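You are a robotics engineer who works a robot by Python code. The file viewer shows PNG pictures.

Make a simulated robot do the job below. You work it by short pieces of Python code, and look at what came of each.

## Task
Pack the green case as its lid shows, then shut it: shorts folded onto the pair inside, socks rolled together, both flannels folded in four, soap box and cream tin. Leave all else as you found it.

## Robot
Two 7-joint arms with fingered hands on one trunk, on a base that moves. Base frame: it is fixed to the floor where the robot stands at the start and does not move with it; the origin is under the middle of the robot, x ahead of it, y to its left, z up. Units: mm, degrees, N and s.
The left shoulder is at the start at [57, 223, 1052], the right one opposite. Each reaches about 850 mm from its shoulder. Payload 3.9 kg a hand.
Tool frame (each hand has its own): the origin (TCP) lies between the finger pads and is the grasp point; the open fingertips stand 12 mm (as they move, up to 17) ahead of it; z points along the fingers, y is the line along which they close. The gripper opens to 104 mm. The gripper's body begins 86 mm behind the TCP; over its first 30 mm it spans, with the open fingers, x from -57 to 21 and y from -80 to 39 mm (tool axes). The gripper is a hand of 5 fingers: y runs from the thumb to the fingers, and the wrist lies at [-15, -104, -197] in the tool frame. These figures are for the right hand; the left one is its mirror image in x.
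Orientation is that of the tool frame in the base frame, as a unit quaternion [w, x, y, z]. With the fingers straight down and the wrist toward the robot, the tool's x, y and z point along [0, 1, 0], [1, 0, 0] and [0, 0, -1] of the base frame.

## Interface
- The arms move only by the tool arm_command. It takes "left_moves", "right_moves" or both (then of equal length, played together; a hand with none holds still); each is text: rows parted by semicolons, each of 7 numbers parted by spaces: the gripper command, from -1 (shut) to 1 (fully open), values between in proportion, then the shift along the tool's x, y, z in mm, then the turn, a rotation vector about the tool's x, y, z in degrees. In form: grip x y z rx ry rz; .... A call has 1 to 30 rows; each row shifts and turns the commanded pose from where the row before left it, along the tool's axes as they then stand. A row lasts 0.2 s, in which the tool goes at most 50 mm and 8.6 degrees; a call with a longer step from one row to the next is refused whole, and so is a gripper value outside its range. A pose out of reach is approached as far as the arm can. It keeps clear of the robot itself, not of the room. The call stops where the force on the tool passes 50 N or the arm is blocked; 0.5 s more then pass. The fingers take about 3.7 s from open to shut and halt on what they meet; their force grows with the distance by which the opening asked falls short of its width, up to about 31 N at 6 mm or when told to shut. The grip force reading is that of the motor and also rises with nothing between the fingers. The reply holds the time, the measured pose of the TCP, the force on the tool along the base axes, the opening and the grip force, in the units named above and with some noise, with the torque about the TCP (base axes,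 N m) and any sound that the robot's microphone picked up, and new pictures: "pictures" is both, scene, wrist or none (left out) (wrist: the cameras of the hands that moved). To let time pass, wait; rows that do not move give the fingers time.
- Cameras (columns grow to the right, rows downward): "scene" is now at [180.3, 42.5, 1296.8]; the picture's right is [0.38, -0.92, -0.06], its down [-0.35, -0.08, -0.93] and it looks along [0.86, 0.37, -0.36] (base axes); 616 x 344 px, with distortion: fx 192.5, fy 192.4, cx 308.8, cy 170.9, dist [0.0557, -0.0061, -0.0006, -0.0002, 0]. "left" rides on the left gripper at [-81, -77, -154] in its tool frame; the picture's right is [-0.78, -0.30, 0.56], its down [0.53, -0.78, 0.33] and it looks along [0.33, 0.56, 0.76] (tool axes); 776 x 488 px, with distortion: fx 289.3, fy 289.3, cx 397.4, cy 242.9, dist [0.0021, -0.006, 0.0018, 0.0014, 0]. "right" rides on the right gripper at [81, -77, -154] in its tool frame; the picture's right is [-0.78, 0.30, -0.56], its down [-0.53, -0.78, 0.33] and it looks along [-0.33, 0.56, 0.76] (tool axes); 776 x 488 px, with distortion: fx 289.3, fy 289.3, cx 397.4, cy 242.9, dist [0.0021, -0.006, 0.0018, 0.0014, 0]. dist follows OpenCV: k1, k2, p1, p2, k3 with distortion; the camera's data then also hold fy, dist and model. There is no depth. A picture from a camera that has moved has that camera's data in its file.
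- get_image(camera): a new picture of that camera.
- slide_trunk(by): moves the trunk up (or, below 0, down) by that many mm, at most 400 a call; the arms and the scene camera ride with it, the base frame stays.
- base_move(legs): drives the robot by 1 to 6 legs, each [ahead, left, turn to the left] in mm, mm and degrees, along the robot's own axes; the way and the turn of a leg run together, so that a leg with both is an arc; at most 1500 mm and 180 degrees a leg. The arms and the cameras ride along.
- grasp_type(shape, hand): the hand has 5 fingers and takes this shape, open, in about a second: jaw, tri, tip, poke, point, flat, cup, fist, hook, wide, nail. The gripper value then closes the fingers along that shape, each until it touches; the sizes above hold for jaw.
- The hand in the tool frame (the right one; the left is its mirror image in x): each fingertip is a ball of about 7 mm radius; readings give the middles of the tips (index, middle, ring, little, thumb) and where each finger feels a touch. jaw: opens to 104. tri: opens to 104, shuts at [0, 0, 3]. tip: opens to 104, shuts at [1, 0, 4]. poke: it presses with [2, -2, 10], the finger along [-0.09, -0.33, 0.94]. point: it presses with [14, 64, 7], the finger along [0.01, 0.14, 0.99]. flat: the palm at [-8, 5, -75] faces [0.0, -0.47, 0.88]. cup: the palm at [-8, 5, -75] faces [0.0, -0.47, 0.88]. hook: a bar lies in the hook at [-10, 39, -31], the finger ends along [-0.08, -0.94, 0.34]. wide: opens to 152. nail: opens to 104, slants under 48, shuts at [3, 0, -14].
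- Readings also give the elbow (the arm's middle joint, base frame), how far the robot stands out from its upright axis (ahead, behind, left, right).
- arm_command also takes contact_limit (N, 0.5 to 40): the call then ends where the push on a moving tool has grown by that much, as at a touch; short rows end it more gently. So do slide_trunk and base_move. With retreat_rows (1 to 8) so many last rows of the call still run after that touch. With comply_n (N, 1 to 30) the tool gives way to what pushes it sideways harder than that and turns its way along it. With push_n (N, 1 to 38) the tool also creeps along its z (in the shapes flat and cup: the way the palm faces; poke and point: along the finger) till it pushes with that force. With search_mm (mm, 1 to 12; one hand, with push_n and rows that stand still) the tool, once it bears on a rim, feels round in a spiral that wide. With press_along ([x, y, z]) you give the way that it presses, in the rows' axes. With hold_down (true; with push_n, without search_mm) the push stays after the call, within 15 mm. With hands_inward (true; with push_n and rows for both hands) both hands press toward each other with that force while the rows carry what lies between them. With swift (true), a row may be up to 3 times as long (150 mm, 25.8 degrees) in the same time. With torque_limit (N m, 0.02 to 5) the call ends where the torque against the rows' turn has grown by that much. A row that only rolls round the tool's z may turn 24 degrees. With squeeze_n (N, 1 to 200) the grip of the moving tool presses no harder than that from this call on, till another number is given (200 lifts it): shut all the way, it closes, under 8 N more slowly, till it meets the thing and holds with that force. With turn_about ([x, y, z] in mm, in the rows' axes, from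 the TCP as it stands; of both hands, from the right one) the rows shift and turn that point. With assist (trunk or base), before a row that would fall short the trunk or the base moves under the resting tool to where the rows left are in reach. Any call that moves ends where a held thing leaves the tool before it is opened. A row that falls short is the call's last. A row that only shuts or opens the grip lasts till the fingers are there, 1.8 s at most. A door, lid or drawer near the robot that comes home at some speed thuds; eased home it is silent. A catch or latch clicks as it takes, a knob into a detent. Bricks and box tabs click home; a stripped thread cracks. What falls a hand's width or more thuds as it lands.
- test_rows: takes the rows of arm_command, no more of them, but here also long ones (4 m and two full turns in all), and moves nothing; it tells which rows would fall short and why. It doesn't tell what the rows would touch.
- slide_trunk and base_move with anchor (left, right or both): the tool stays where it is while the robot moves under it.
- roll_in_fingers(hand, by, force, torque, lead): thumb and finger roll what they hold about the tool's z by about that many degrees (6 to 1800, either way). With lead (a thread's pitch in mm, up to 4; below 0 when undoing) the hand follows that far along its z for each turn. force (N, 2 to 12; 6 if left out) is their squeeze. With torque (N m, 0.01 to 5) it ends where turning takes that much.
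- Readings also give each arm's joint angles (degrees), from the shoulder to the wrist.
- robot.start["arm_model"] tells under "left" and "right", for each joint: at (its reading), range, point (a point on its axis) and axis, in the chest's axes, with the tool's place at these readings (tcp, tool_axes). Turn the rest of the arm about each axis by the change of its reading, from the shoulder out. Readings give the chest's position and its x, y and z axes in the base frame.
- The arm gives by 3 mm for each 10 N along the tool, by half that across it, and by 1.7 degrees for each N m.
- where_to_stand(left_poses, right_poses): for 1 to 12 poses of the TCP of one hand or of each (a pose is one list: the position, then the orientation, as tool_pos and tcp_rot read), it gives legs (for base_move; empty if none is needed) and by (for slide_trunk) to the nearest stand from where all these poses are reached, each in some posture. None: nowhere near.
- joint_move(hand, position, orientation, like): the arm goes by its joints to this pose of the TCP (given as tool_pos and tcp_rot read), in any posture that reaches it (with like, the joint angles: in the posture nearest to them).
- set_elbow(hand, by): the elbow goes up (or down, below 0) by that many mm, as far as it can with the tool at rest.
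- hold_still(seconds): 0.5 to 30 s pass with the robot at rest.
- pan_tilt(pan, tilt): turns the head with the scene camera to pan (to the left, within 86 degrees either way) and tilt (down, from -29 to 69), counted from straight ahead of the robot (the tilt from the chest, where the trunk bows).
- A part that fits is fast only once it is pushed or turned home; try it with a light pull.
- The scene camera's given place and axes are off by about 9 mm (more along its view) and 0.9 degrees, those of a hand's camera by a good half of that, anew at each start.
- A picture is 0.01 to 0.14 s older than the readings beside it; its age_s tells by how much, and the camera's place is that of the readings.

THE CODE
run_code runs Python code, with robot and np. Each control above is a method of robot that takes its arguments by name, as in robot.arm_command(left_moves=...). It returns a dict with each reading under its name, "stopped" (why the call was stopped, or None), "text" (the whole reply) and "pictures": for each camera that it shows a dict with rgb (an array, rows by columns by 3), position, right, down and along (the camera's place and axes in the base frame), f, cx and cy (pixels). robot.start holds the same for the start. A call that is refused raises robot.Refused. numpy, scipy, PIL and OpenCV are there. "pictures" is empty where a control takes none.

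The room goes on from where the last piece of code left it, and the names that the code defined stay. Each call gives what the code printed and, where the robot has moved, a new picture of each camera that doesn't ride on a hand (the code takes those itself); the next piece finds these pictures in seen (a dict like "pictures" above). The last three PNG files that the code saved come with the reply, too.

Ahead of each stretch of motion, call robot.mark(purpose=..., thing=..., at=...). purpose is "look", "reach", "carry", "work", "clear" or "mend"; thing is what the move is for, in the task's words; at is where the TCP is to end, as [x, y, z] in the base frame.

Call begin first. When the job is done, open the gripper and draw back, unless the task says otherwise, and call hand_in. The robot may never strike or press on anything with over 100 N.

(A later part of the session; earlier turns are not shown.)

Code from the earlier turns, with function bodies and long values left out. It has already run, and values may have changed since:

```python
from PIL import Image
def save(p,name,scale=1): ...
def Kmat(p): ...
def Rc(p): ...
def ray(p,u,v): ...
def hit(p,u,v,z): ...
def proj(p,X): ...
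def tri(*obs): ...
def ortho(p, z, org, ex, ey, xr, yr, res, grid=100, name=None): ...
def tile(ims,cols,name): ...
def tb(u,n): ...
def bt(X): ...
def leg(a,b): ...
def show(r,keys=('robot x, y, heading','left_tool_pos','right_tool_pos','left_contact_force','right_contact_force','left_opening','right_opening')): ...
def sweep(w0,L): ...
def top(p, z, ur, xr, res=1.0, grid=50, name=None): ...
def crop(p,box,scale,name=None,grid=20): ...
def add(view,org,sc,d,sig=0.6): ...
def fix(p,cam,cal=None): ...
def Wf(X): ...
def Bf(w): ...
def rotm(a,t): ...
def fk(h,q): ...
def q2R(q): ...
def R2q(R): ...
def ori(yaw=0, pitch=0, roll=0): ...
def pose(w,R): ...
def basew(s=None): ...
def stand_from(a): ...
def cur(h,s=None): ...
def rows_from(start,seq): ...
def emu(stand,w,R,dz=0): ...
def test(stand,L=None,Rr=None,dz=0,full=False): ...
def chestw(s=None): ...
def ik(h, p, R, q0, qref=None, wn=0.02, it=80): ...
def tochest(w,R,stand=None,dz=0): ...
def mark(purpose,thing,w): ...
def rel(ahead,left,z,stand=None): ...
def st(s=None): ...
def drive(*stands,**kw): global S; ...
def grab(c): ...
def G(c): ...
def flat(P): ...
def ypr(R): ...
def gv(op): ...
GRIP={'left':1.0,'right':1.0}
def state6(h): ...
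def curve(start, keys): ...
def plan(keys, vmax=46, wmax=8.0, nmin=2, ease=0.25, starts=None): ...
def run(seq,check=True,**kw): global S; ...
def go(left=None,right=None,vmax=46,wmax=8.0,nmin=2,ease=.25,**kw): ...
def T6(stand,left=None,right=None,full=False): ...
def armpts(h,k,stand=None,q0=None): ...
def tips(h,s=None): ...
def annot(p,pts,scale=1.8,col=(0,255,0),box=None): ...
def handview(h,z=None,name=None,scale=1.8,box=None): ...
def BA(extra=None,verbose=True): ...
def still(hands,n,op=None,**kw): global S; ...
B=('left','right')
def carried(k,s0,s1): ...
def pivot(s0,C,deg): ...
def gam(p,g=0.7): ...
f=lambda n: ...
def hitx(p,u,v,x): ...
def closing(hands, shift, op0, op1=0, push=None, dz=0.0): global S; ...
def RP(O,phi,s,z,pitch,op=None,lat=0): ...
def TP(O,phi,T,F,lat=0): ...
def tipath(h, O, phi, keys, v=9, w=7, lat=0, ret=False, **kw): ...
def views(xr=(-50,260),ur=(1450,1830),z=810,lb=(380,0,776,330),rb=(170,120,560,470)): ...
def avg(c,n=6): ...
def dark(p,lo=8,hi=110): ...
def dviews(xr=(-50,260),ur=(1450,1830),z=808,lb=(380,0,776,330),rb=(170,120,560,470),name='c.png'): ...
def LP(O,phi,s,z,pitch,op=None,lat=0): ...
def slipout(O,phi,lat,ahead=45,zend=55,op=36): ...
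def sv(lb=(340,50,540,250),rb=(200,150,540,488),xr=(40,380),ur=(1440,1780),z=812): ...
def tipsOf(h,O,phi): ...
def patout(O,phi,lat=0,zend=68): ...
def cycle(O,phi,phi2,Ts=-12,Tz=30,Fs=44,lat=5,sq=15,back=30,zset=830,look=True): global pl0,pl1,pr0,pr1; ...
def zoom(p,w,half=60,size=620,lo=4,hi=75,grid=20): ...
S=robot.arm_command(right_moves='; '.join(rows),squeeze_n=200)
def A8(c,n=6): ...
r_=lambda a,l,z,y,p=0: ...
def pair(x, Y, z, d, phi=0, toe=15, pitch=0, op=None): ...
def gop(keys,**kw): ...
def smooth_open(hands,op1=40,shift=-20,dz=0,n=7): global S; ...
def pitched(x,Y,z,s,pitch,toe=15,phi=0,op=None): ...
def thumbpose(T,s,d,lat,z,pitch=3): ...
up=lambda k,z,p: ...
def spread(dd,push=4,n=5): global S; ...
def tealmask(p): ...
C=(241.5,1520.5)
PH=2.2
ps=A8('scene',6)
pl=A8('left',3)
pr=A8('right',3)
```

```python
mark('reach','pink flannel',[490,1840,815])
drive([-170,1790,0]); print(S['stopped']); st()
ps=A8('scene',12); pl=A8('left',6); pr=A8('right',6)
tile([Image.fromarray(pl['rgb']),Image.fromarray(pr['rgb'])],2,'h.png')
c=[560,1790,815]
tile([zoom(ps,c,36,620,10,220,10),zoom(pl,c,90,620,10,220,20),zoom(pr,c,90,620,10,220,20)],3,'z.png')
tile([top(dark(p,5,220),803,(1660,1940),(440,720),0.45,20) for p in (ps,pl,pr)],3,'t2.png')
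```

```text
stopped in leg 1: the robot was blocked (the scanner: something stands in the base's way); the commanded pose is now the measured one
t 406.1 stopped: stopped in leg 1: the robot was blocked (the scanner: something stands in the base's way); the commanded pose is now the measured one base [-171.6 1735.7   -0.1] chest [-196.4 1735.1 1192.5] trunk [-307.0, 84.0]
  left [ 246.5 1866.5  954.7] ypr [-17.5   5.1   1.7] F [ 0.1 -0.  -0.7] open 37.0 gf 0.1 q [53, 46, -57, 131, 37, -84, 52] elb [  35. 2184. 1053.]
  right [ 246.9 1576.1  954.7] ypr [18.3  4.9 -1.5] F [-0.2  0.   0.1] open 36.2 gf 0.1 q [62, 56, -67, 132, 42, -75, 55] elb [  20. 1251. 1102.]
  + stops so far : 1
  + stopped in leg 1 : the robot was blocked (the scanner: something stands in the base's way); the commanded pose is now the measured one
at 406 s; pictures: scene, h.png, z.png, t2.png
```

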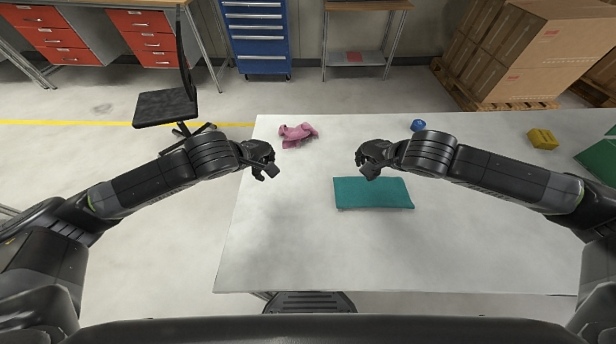

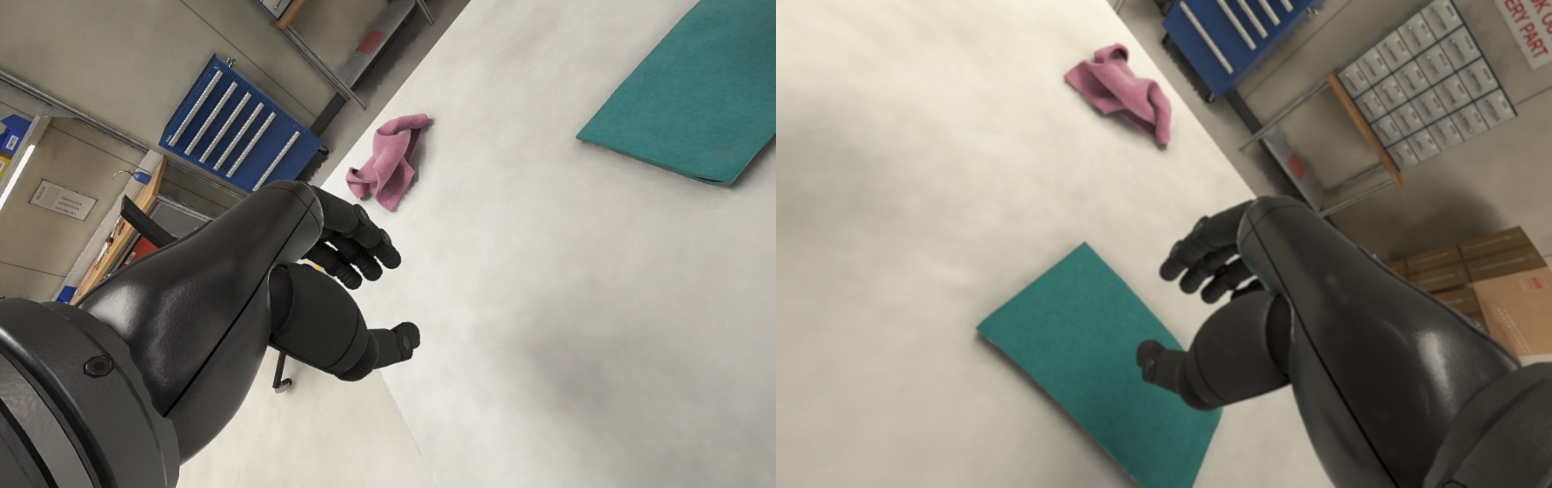

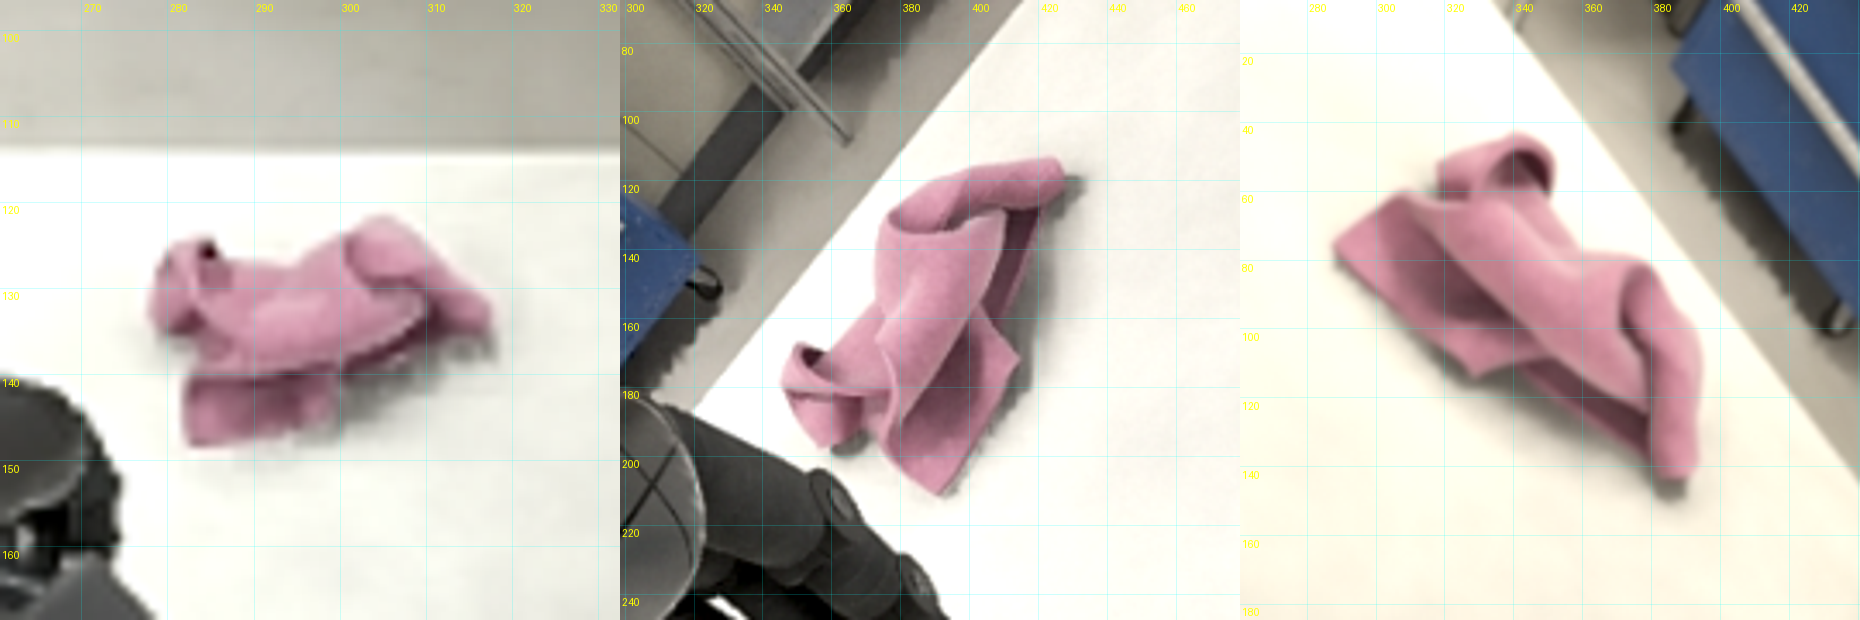

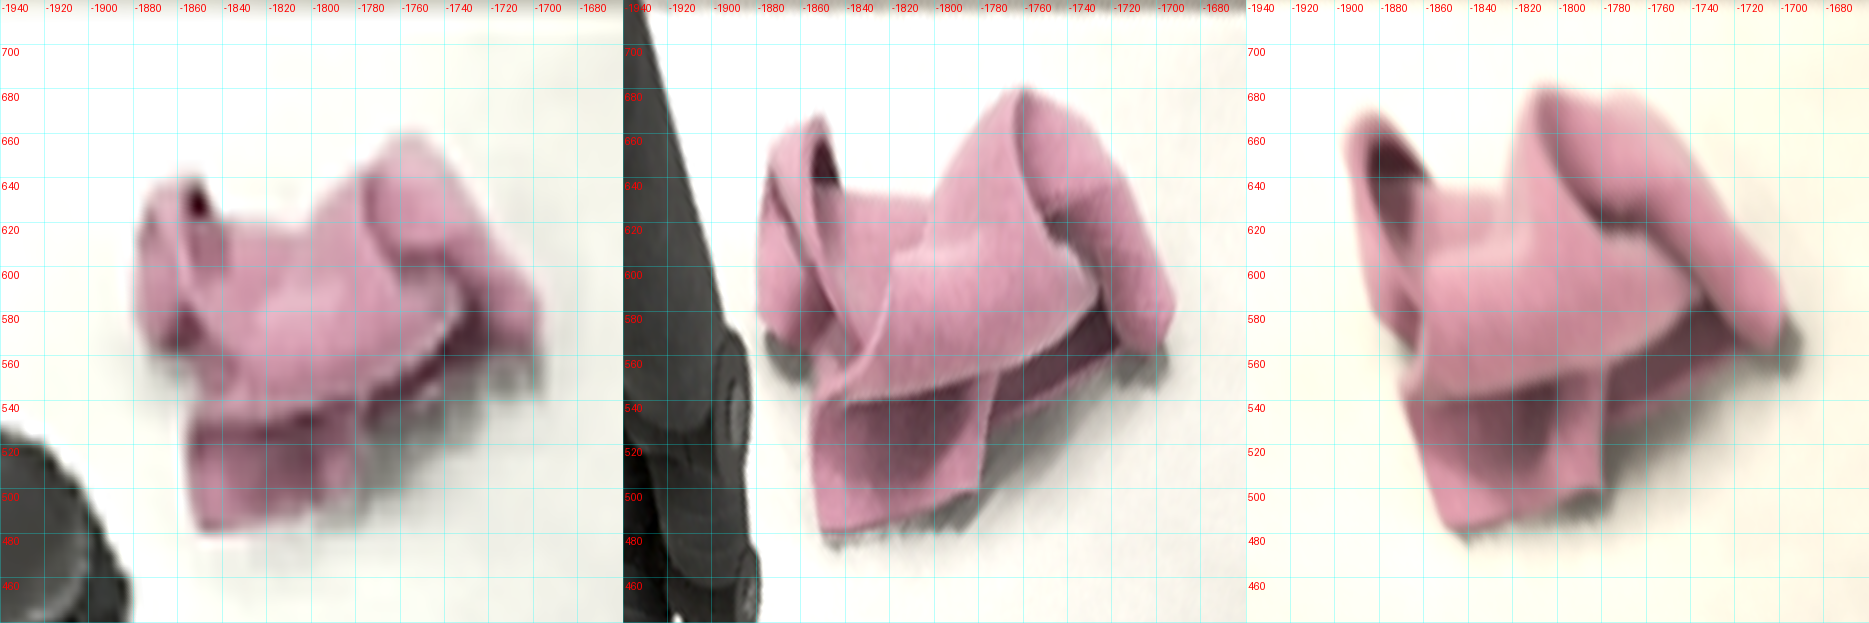

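```python
print([l for l in S['text'].split('\n') if 'sound' in l or 'heard' in l or 'stop' in l])
ps0,pl0,pr0=ps,pl,pr
mark('reach','pink flannel',[497,1832,815])
r=go(left=[[440,1878,905,-25,0,0,34]]); st()
ps=A8('scene',8); pl=A8('left',6); pr=A8('right',6)
c=[550,1790,815]
zoom(pl,c,130,1100,10,220,20).save('z.png')
tile([top(dark(p,5,220),803,(1660,1940),(440,720),0.45,20) for p in (ps,pl,pr)],3,'t2.png')
```

```text
['stops so far: 1', "stopped in leg 1: the robot was blocked (the scanner: something stands in the base's way); the commanded pose is now the measured one"]
t 407.8 stopped: None base [-171.6 1735.7   -0.1] chest [-195.8 1735.  1192.5] trunk [-307.0, 84.0]
  left [ 439.8 1877.8  905.2] ypr [-24.9  -0.    0. ] F [ 0.2 -0.1 -0.6] open 34.8 gf 0.0 q [63, 30, -58, 78, 53, -64, 14] elb [ 103. 2107. 1060.]
  right [ 246.8 1576.2  954.8] ypr [18.3  4.9 -1.5] F [-0.1  0.   0.4] open 36.2 gf 0.0 q [62, 56, -67, 132, 42, -75, 55] elb [  20. 1251. 1102.]
  + left joints allow a turn about the tool's z of : [70.0, -120.0]
  + stops so far : 1
at 408 s; pictures: scene, z.png, t2.png
```

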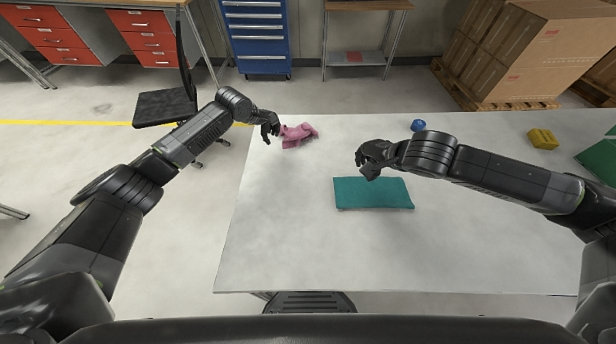

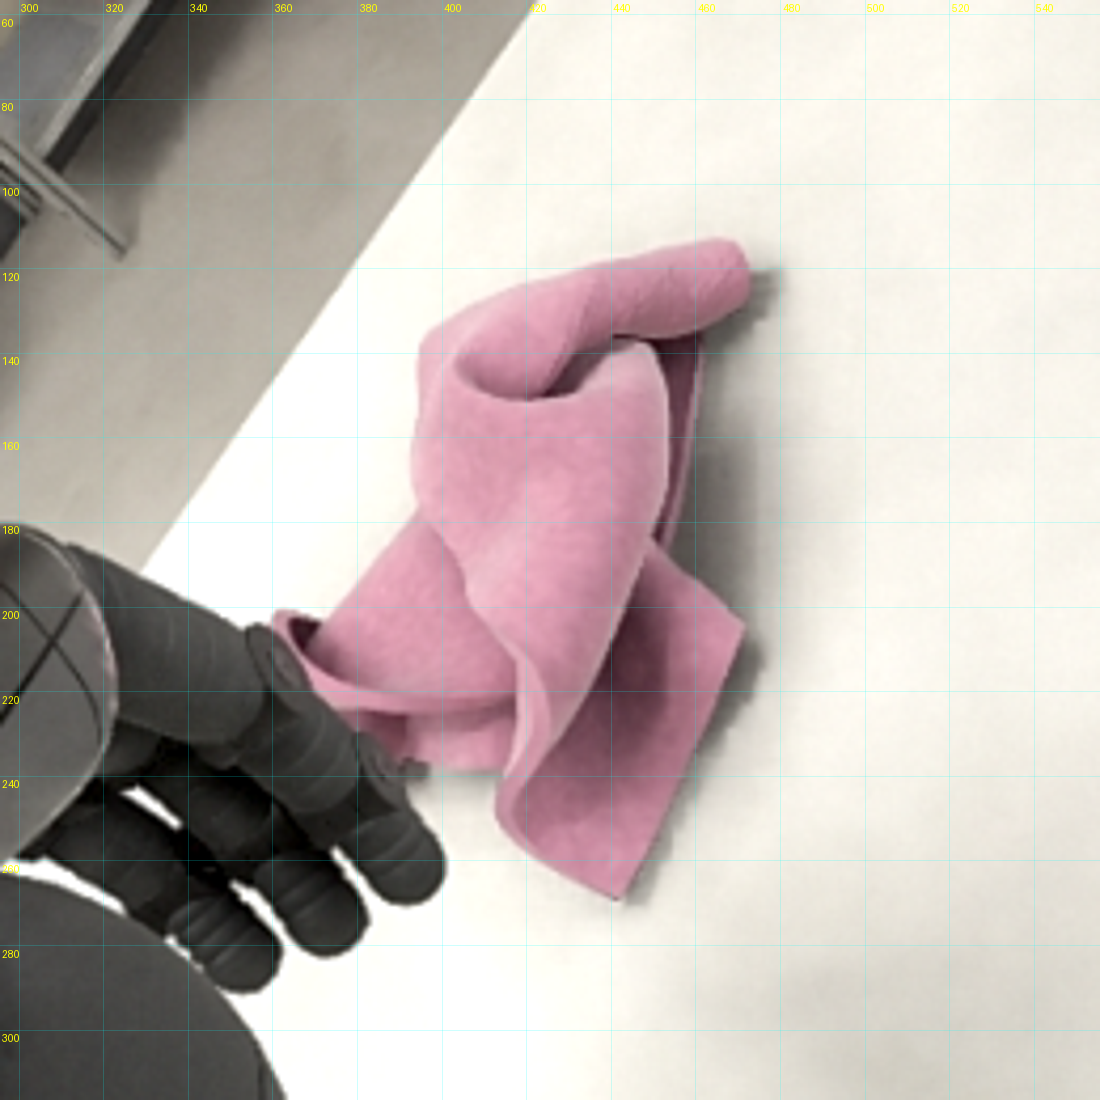

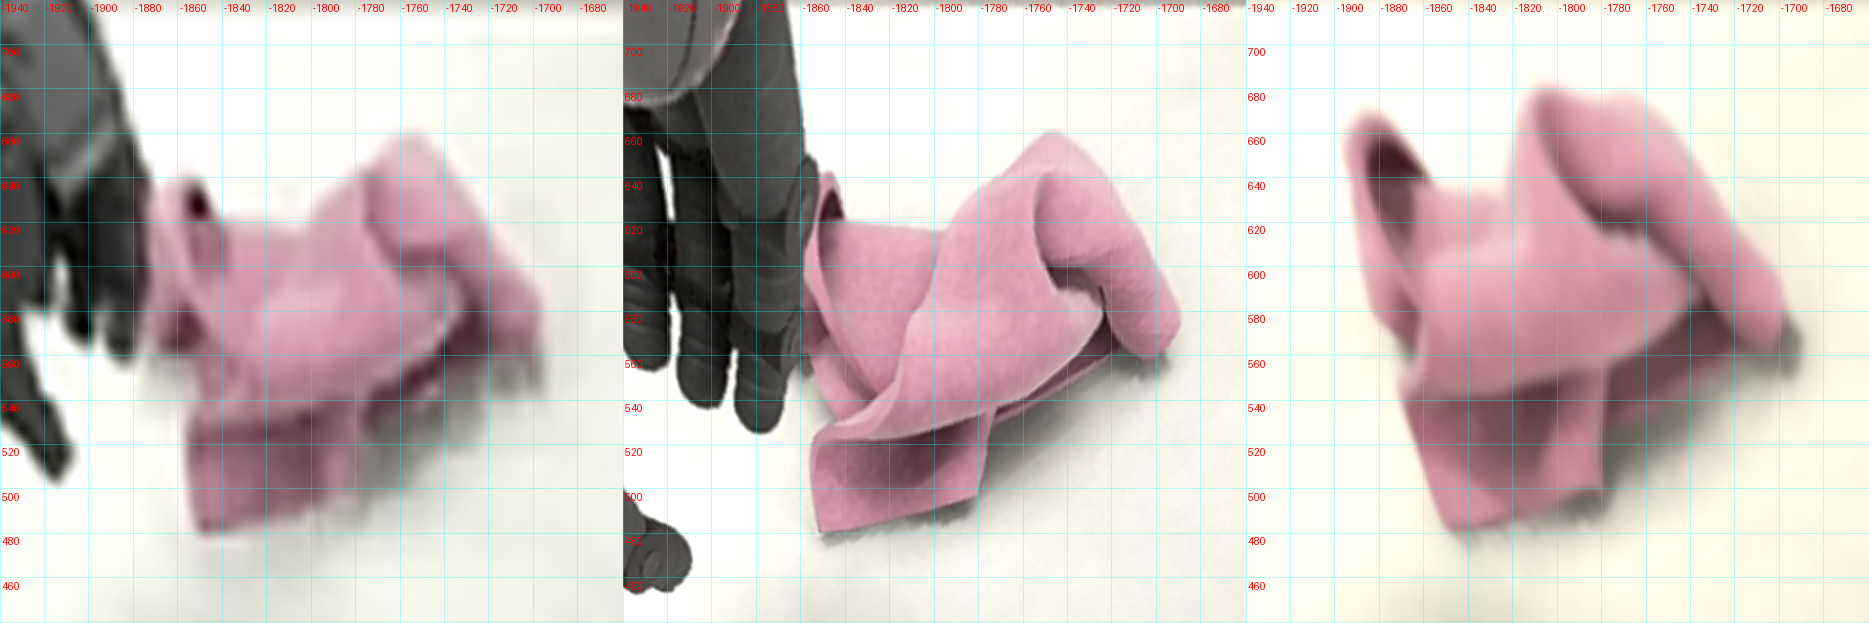

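```python
pl=A8('left',16); pr=A8('right',12)
tile([crop(dark(pl,60,200),(395,170,485,280),9,grid=10),crop(dark(pl0,60,200),(360,145,425,220),12,grid=10),crop(dark(pr,60,200),(280,50,360,125),10,grid=10)],2,'z.png')
for obs in ([(pl,441.5,269),(pl0,392,211),(pr,287.5,76)],[(pl,471,204),(pl0,414.5,172),(pr,328.5,114)],[(pl,413,245),(pl0,373,190),(pr,308,60)],[(pl,449,184),(pl0,403,158),(pr,347,108)]):
    X,e=tri(*obs); print(Wf(X).round(),e.round(1))
```

```text
[ 482. 1850.  802.] [1.1 1.4 1.3]
[ 499. 1780.  803.] [1.  0.5 0.9]
[ 503. 1846.  836.] [2.5 3.3 2. ]
[ 530. 1775.  814.] [1.7 1.4 1.2]
at 408 s; pictures: z.png
```

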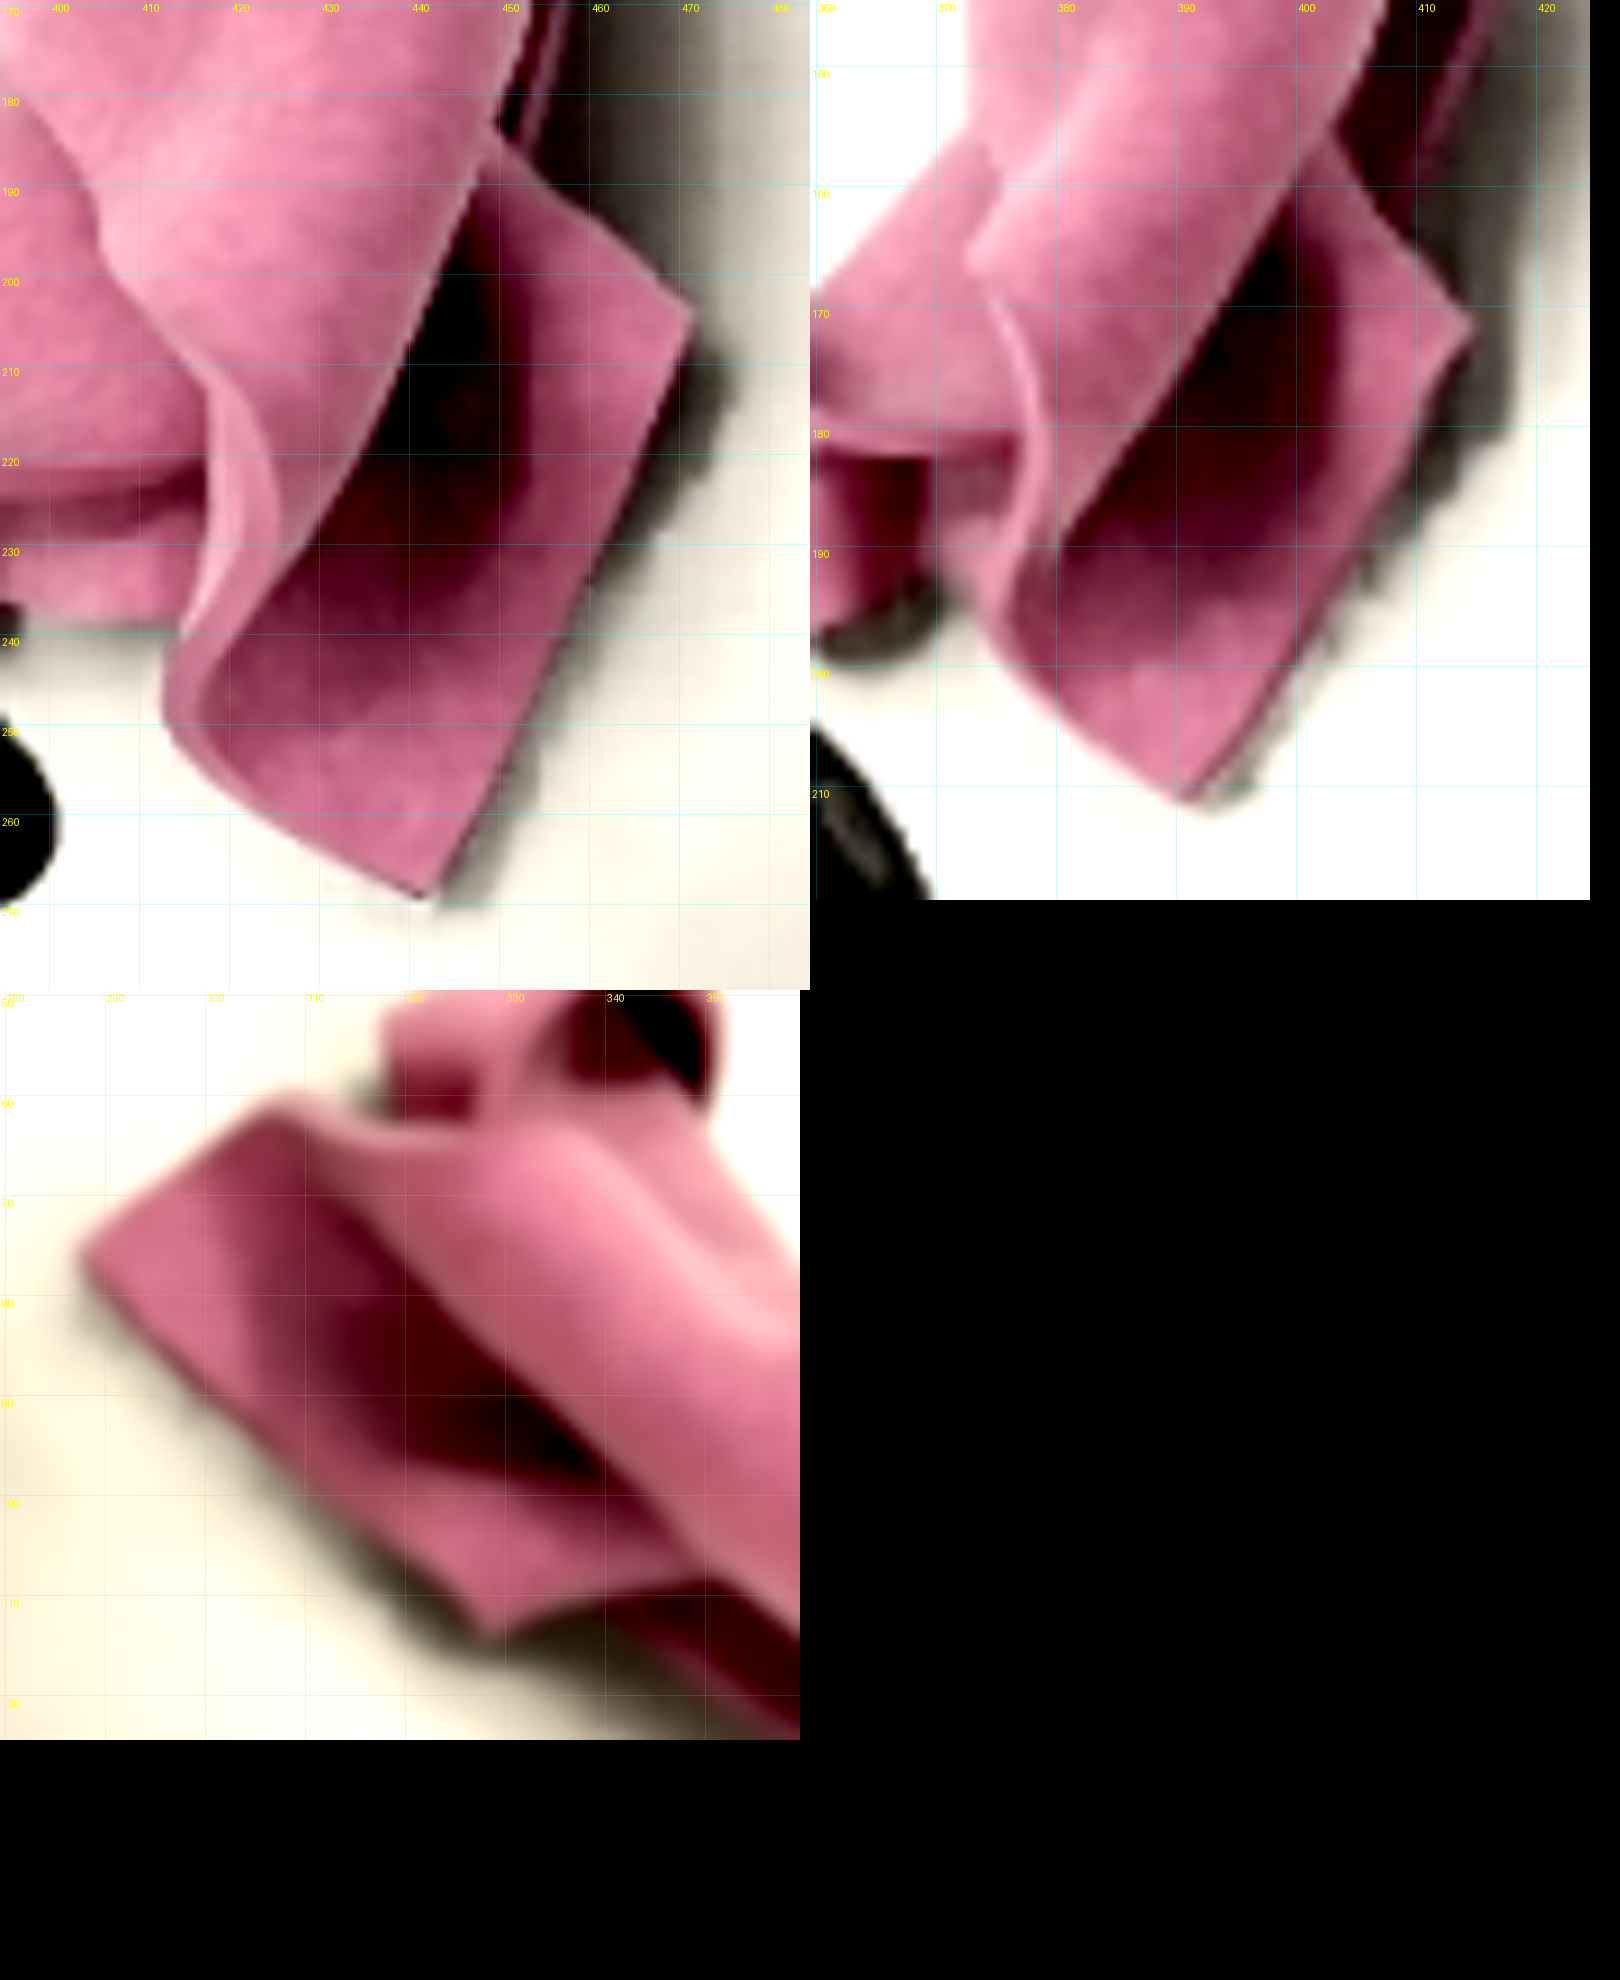

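```python
S=robot.grasp_type(shape='tip',hand='left'); GRIP['left']=1.0; st()
print(S['left_fingertips'])
pl=A8('left',4)
Image.fromarray(dark(pl,4,160)['rgb']).resize((1164,732)).save('l.png')
for roll in (10,20,30):
    print(roll,T6(None,[[480,1815,860,-76,0,roll],[500,1808,815,-76,0,roll]],None,True))
```

```text
t 408.7 stopped: None base [-171.6 1735.7   -0.1] chest [-195.5 1734.9 1192.5] trunk [-307.0, 84.0]
  left [ 439.9 1877.7  904.6] ypr [-24.9  -0.2  -0.1] F [ 0.1  0.3 -0.4] open 91.8 gf 0.0 q [63, 30, -58, 78, 53, -64, 14] elb [ 104. 2106. 1060.]
  right [ 247.2 1576.1  954.5] ypr [18.3  4.9 -1.5] F [-0.2  0.   0.4] open 36.2 gf 0.0 q [62, 56, -67, 132, 42, -75, 55] elb [  20. 1251. 1102.]
  + stops so far : 1
[[-0.6, 57.1, 1.4], [9.4, -3.0, -42.9], [26.0, -7.7, -51.6], [37.5, -8.6, -57.4], [0.4, -58.8, 2.0]]
10 left hand would fall short: row 2 (row 2: joint 4 at its end (1 is at the shoulder); short by 13.0 mm and 0.0 degrees; the last pose is in reach with the trunk moved by -150.0 mm; with assist the robot looks for a place from which
20 every row is in reach
30 every row is in reach
at 409 s; pictures: scene, l.png
```

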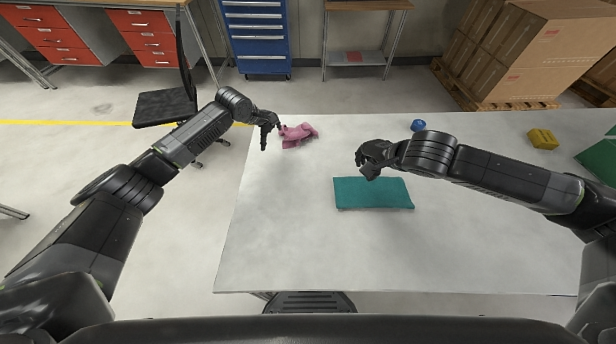

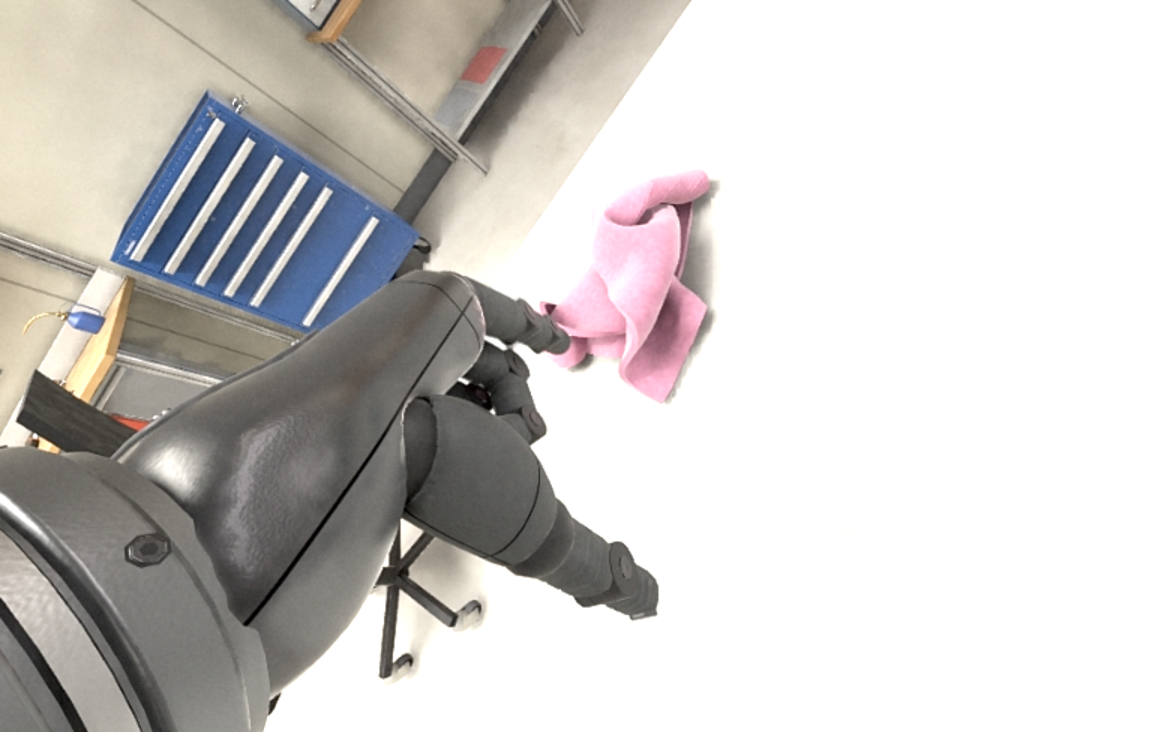

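```python
mark('reach','pink flannel',[500,1806,815])
r=go(left=[[458,1822,880,-62,0,16,26],[486,1803,848,-76,-2,22,26]],vmax=16,wmax=5); st()
pl=A8('left',3); pr=A8('right',3)
tile([zoom(pl,[505,1806,810],110,750,10,220,20),zoom(pr,[505,1806,820],50,750,10,220,20),top(dark(pl,5,220),804,(1740,1880),(450,590),0.2,10)],3,'z.png')
print(S['left_fingertips'])
```

```text
t 412.9 stopped: None base [-171.6 1735.7   -0.1] chest [-195.2 1734.4 1192.1] trunk [-307.0, 84.0]
  left [ 485.4 1803.4  849. ] ypr [-76.3  -2.1  22.2] F [-1.  -0.1 -0.4] open 24.0 gf 0.1 q [66, 15, -63, 52, 73, -50, -58] elb [ 135. 2027. 1059.]
  right [ 247.3 1575.6  954.4] ypr [18.3  4.9 -1.5] F [-0.  -0.1  0.4] open 36.2 gf 0.1 q [62, 56, -67, 132, 42, -75, 55] elb [  20. 1251. 1102.]
  + left joints allow a turn about the tool's z of : [30.0, -150.0]
  + stops so far : 1
[[0.0, 18.6, 4.2], [7.9, -4.6, -47.2], [25.4, -6.7, -55.1], [37.4, -8.2, -61.6], [-0.2, -21.3, 2.7]]
at 413 s; pictures: scene
```

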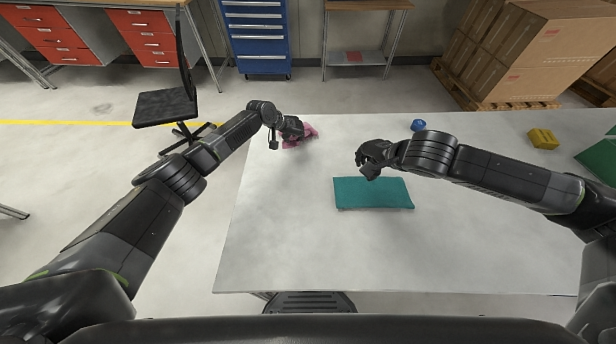

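```python
tile([zoom(pl,[505,1806,810],110,620,10,220,20),zoom(pr,[505,1806,820],50,620,10,220,20),top(dark(pl,5,220),804,(1740,1880),(450,590),0.23,10)],3,'z2.png')
```

```text
at 413 s; pictures: z2.png
```

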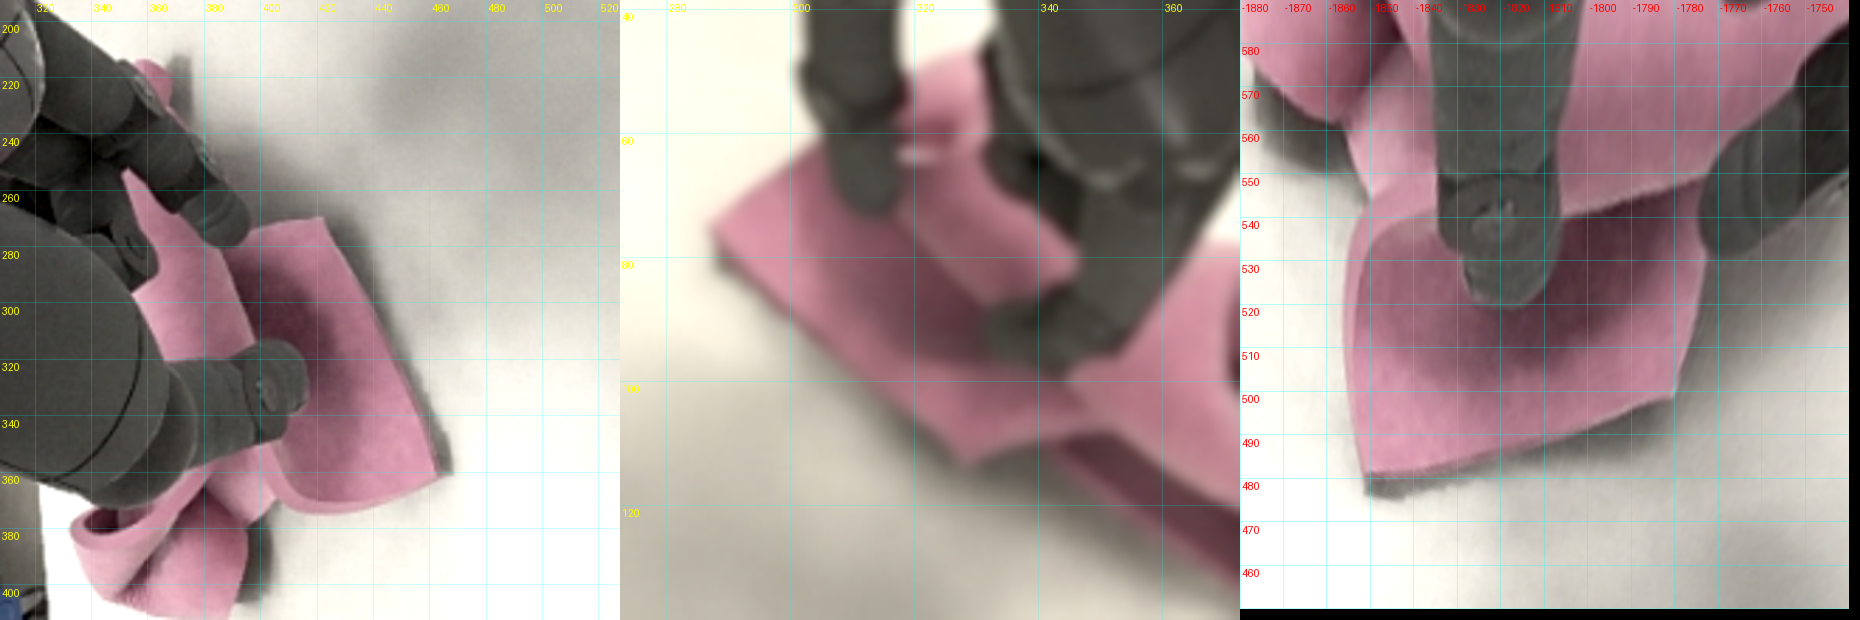

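```python
r=go(left=[[501,1806.5,817,-76,-2,22,28]],vmax=14)
still(('left',),4,push_n=4); st()
pl1=A8('left',2)
still(('left',),2,op=0,push_n=4); st(); print(S['left_fingertips'])
pl=A8('left',3); pr=A8('right',3)
tile([zoom(pl1,[505,1806,810],110,620,10,220,20),zoom(pl,[505,1806,810],110,620,10,220,20),zoom(pr,[505,1806,820],50,620,10,220,20)],3,'z3.png')
```

```text
t 415.2 stopped: None base [-171.6 1735.7   -0.1] chest [-195.9 1734.1 1192.1] trunk [-307.0, 84.0]
  left [ 502.1 1806.2  815.2] ypr [-75.8  -1.6  22.1] F [-1.9  0.   2.8] open 28.1 gf 0.1 q [65, 9, -61, 38, 77, -47, -69] elb [ 138. 1995. 1054.]
  right [ 247.  1575.4  954.5] ypr [18.3  4.9 -1.5] F [-0.1  0.   0.4] open 36.2 gf 0.1 q [62, 56, -67, 132, 42, -75, 55] elb [  20. 1251. 1102.]
  + left_mean force : [1.22, 0.67, 1.54]
  + right_mean force : [0.14, 0.05, 0.34]
  + left joints allow a turn about the tool's z of : [10.0, -130.0]
  + stops so far : 1
t 417.6 stopped: None base [-171.6 1735.7   -0.1] chest [-195.8 1734.3 1192.1] trunk [-307.0, 84.0]
  left [ 501.6 1806.2  816. ] ypr [-75.8  -1.7  22.1] F [-1.2  0.2  2.9] open 0.0 gf 31.1 q [65, 9, -61, 38, 77, -47, -69] elb [ 138. 1996. 1054.]
  right [ 247.  1575.6  954.6] ypr [18.3  4.9 -1.5] F [-0.1 -0.   0.5] open 36.2 gf 0.1 q [62, 56, -67, 132, 42, -75, 55] elb [  20. 1251. 1102.]
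  + left_mean force : [1.3, 0.78, 3.47]
  + right_mean force : [0.14, 0.05, 0.38]
  + left joints allow a turn about the tool's z of : [10.0, -130.0]
  + stops so far : 1
[[-2.0, 5.0, 3.9], [7.6, -3.2, -55.5], [25.5, -7.4, -62.0], [35.7, -7.4, -68.9], [5.6, -6.2, 3.2]]
at 418 s; pictures: scene, z3.png
```

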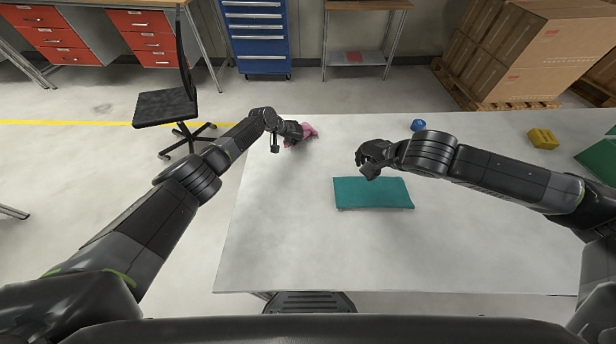

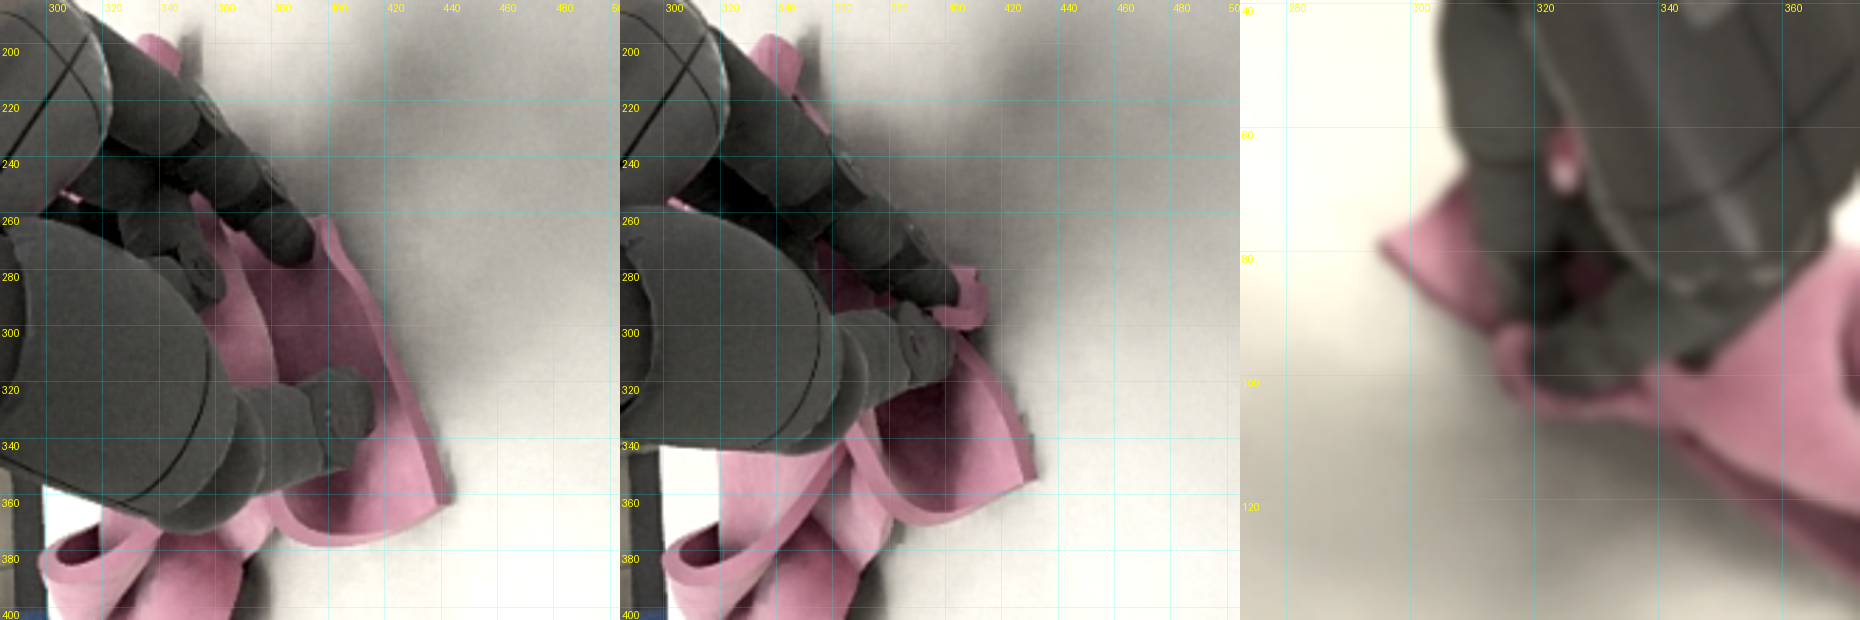

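```python
mark('work','pink flannel',[400,1800,1150])
r=go(left=[[488,1806,865,-75,-1,20],[450,1803,1000,-68,0,10],[400,1800,1150,-60,0,0]],vmax=36); st()
ps=A8('scene',3); pl=A8('left',2); pr=A8('right',2)
tile([Image.fromarray(pl['rgb']),Image.fromarray(pr['rgb']),zoom(ps,[400,1800,990],60,700,10,220)],2,'h2.png')
```

```text
t 420.7 stopped: None base [-171.6 1735.7   -0.1] chest [-195.2 1734.5 1191.5] trunk [-307.0, 85.0]
  left [ 400.1 1799.5 1148.8] ypr [-60.1  -0.1   0.1] F [-0.3  0.1 -0.7] open 0.0 gf 31.0 q [90, 21, -55, 69, 85, -86, -15] elb [ 155. 2061. 1194.]
  right [ 247.2 1575.7  954.2] ypr [18.3  4.9 -1.5] F [-0.  -0.2  0.1] open 36.2 gf 0.1 q [62, 56, -67, 132, 42, -75, 55] elb [  20. 1251. 1101.]
  + left joints allow a turn about the tool's z of : [50.0, -150.0]
  + stops so far : 1
at 422 s; pictures: scene, h2.png
```

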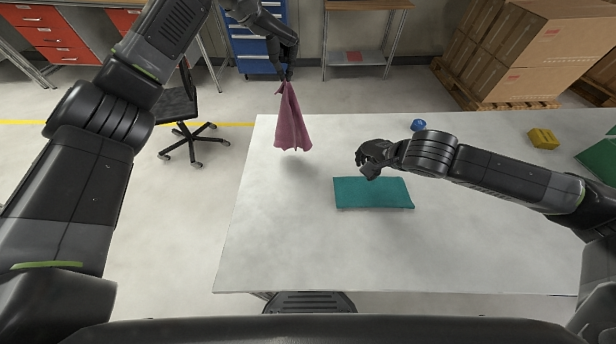

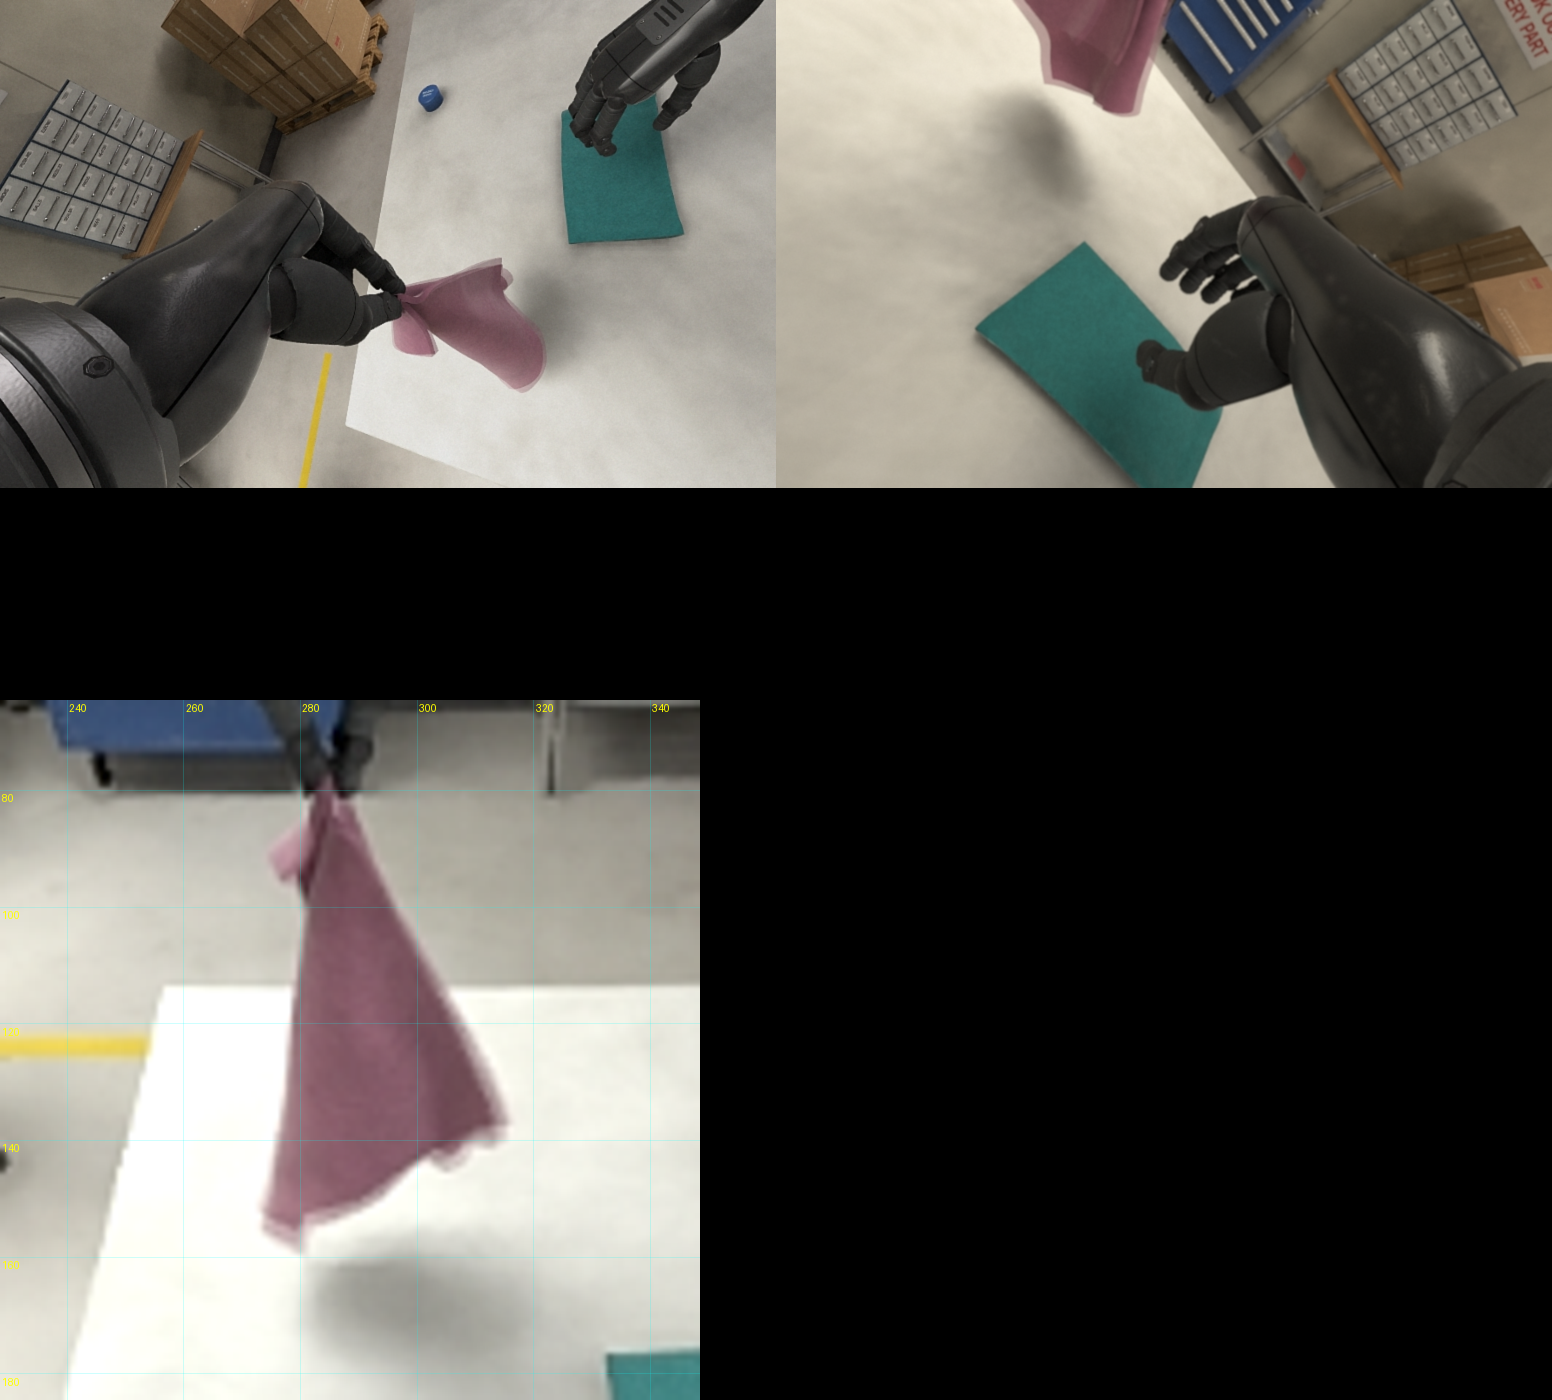

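```python
import time; time.sleep(3)
ps=A8('scene',4); pl=A8('left',2); pr=A8('right',2)
tile([crop(dark(pl,10,200),(370,220,580,420),4,grid=20),crop(dark(pr,10,200),(210,0,420,150),4,grid=20),zoom(ps,[400,1800,990],50,800,10,200,10)],2,'h3.png')
```

```text
at 427 s; pictures: h3.png
```

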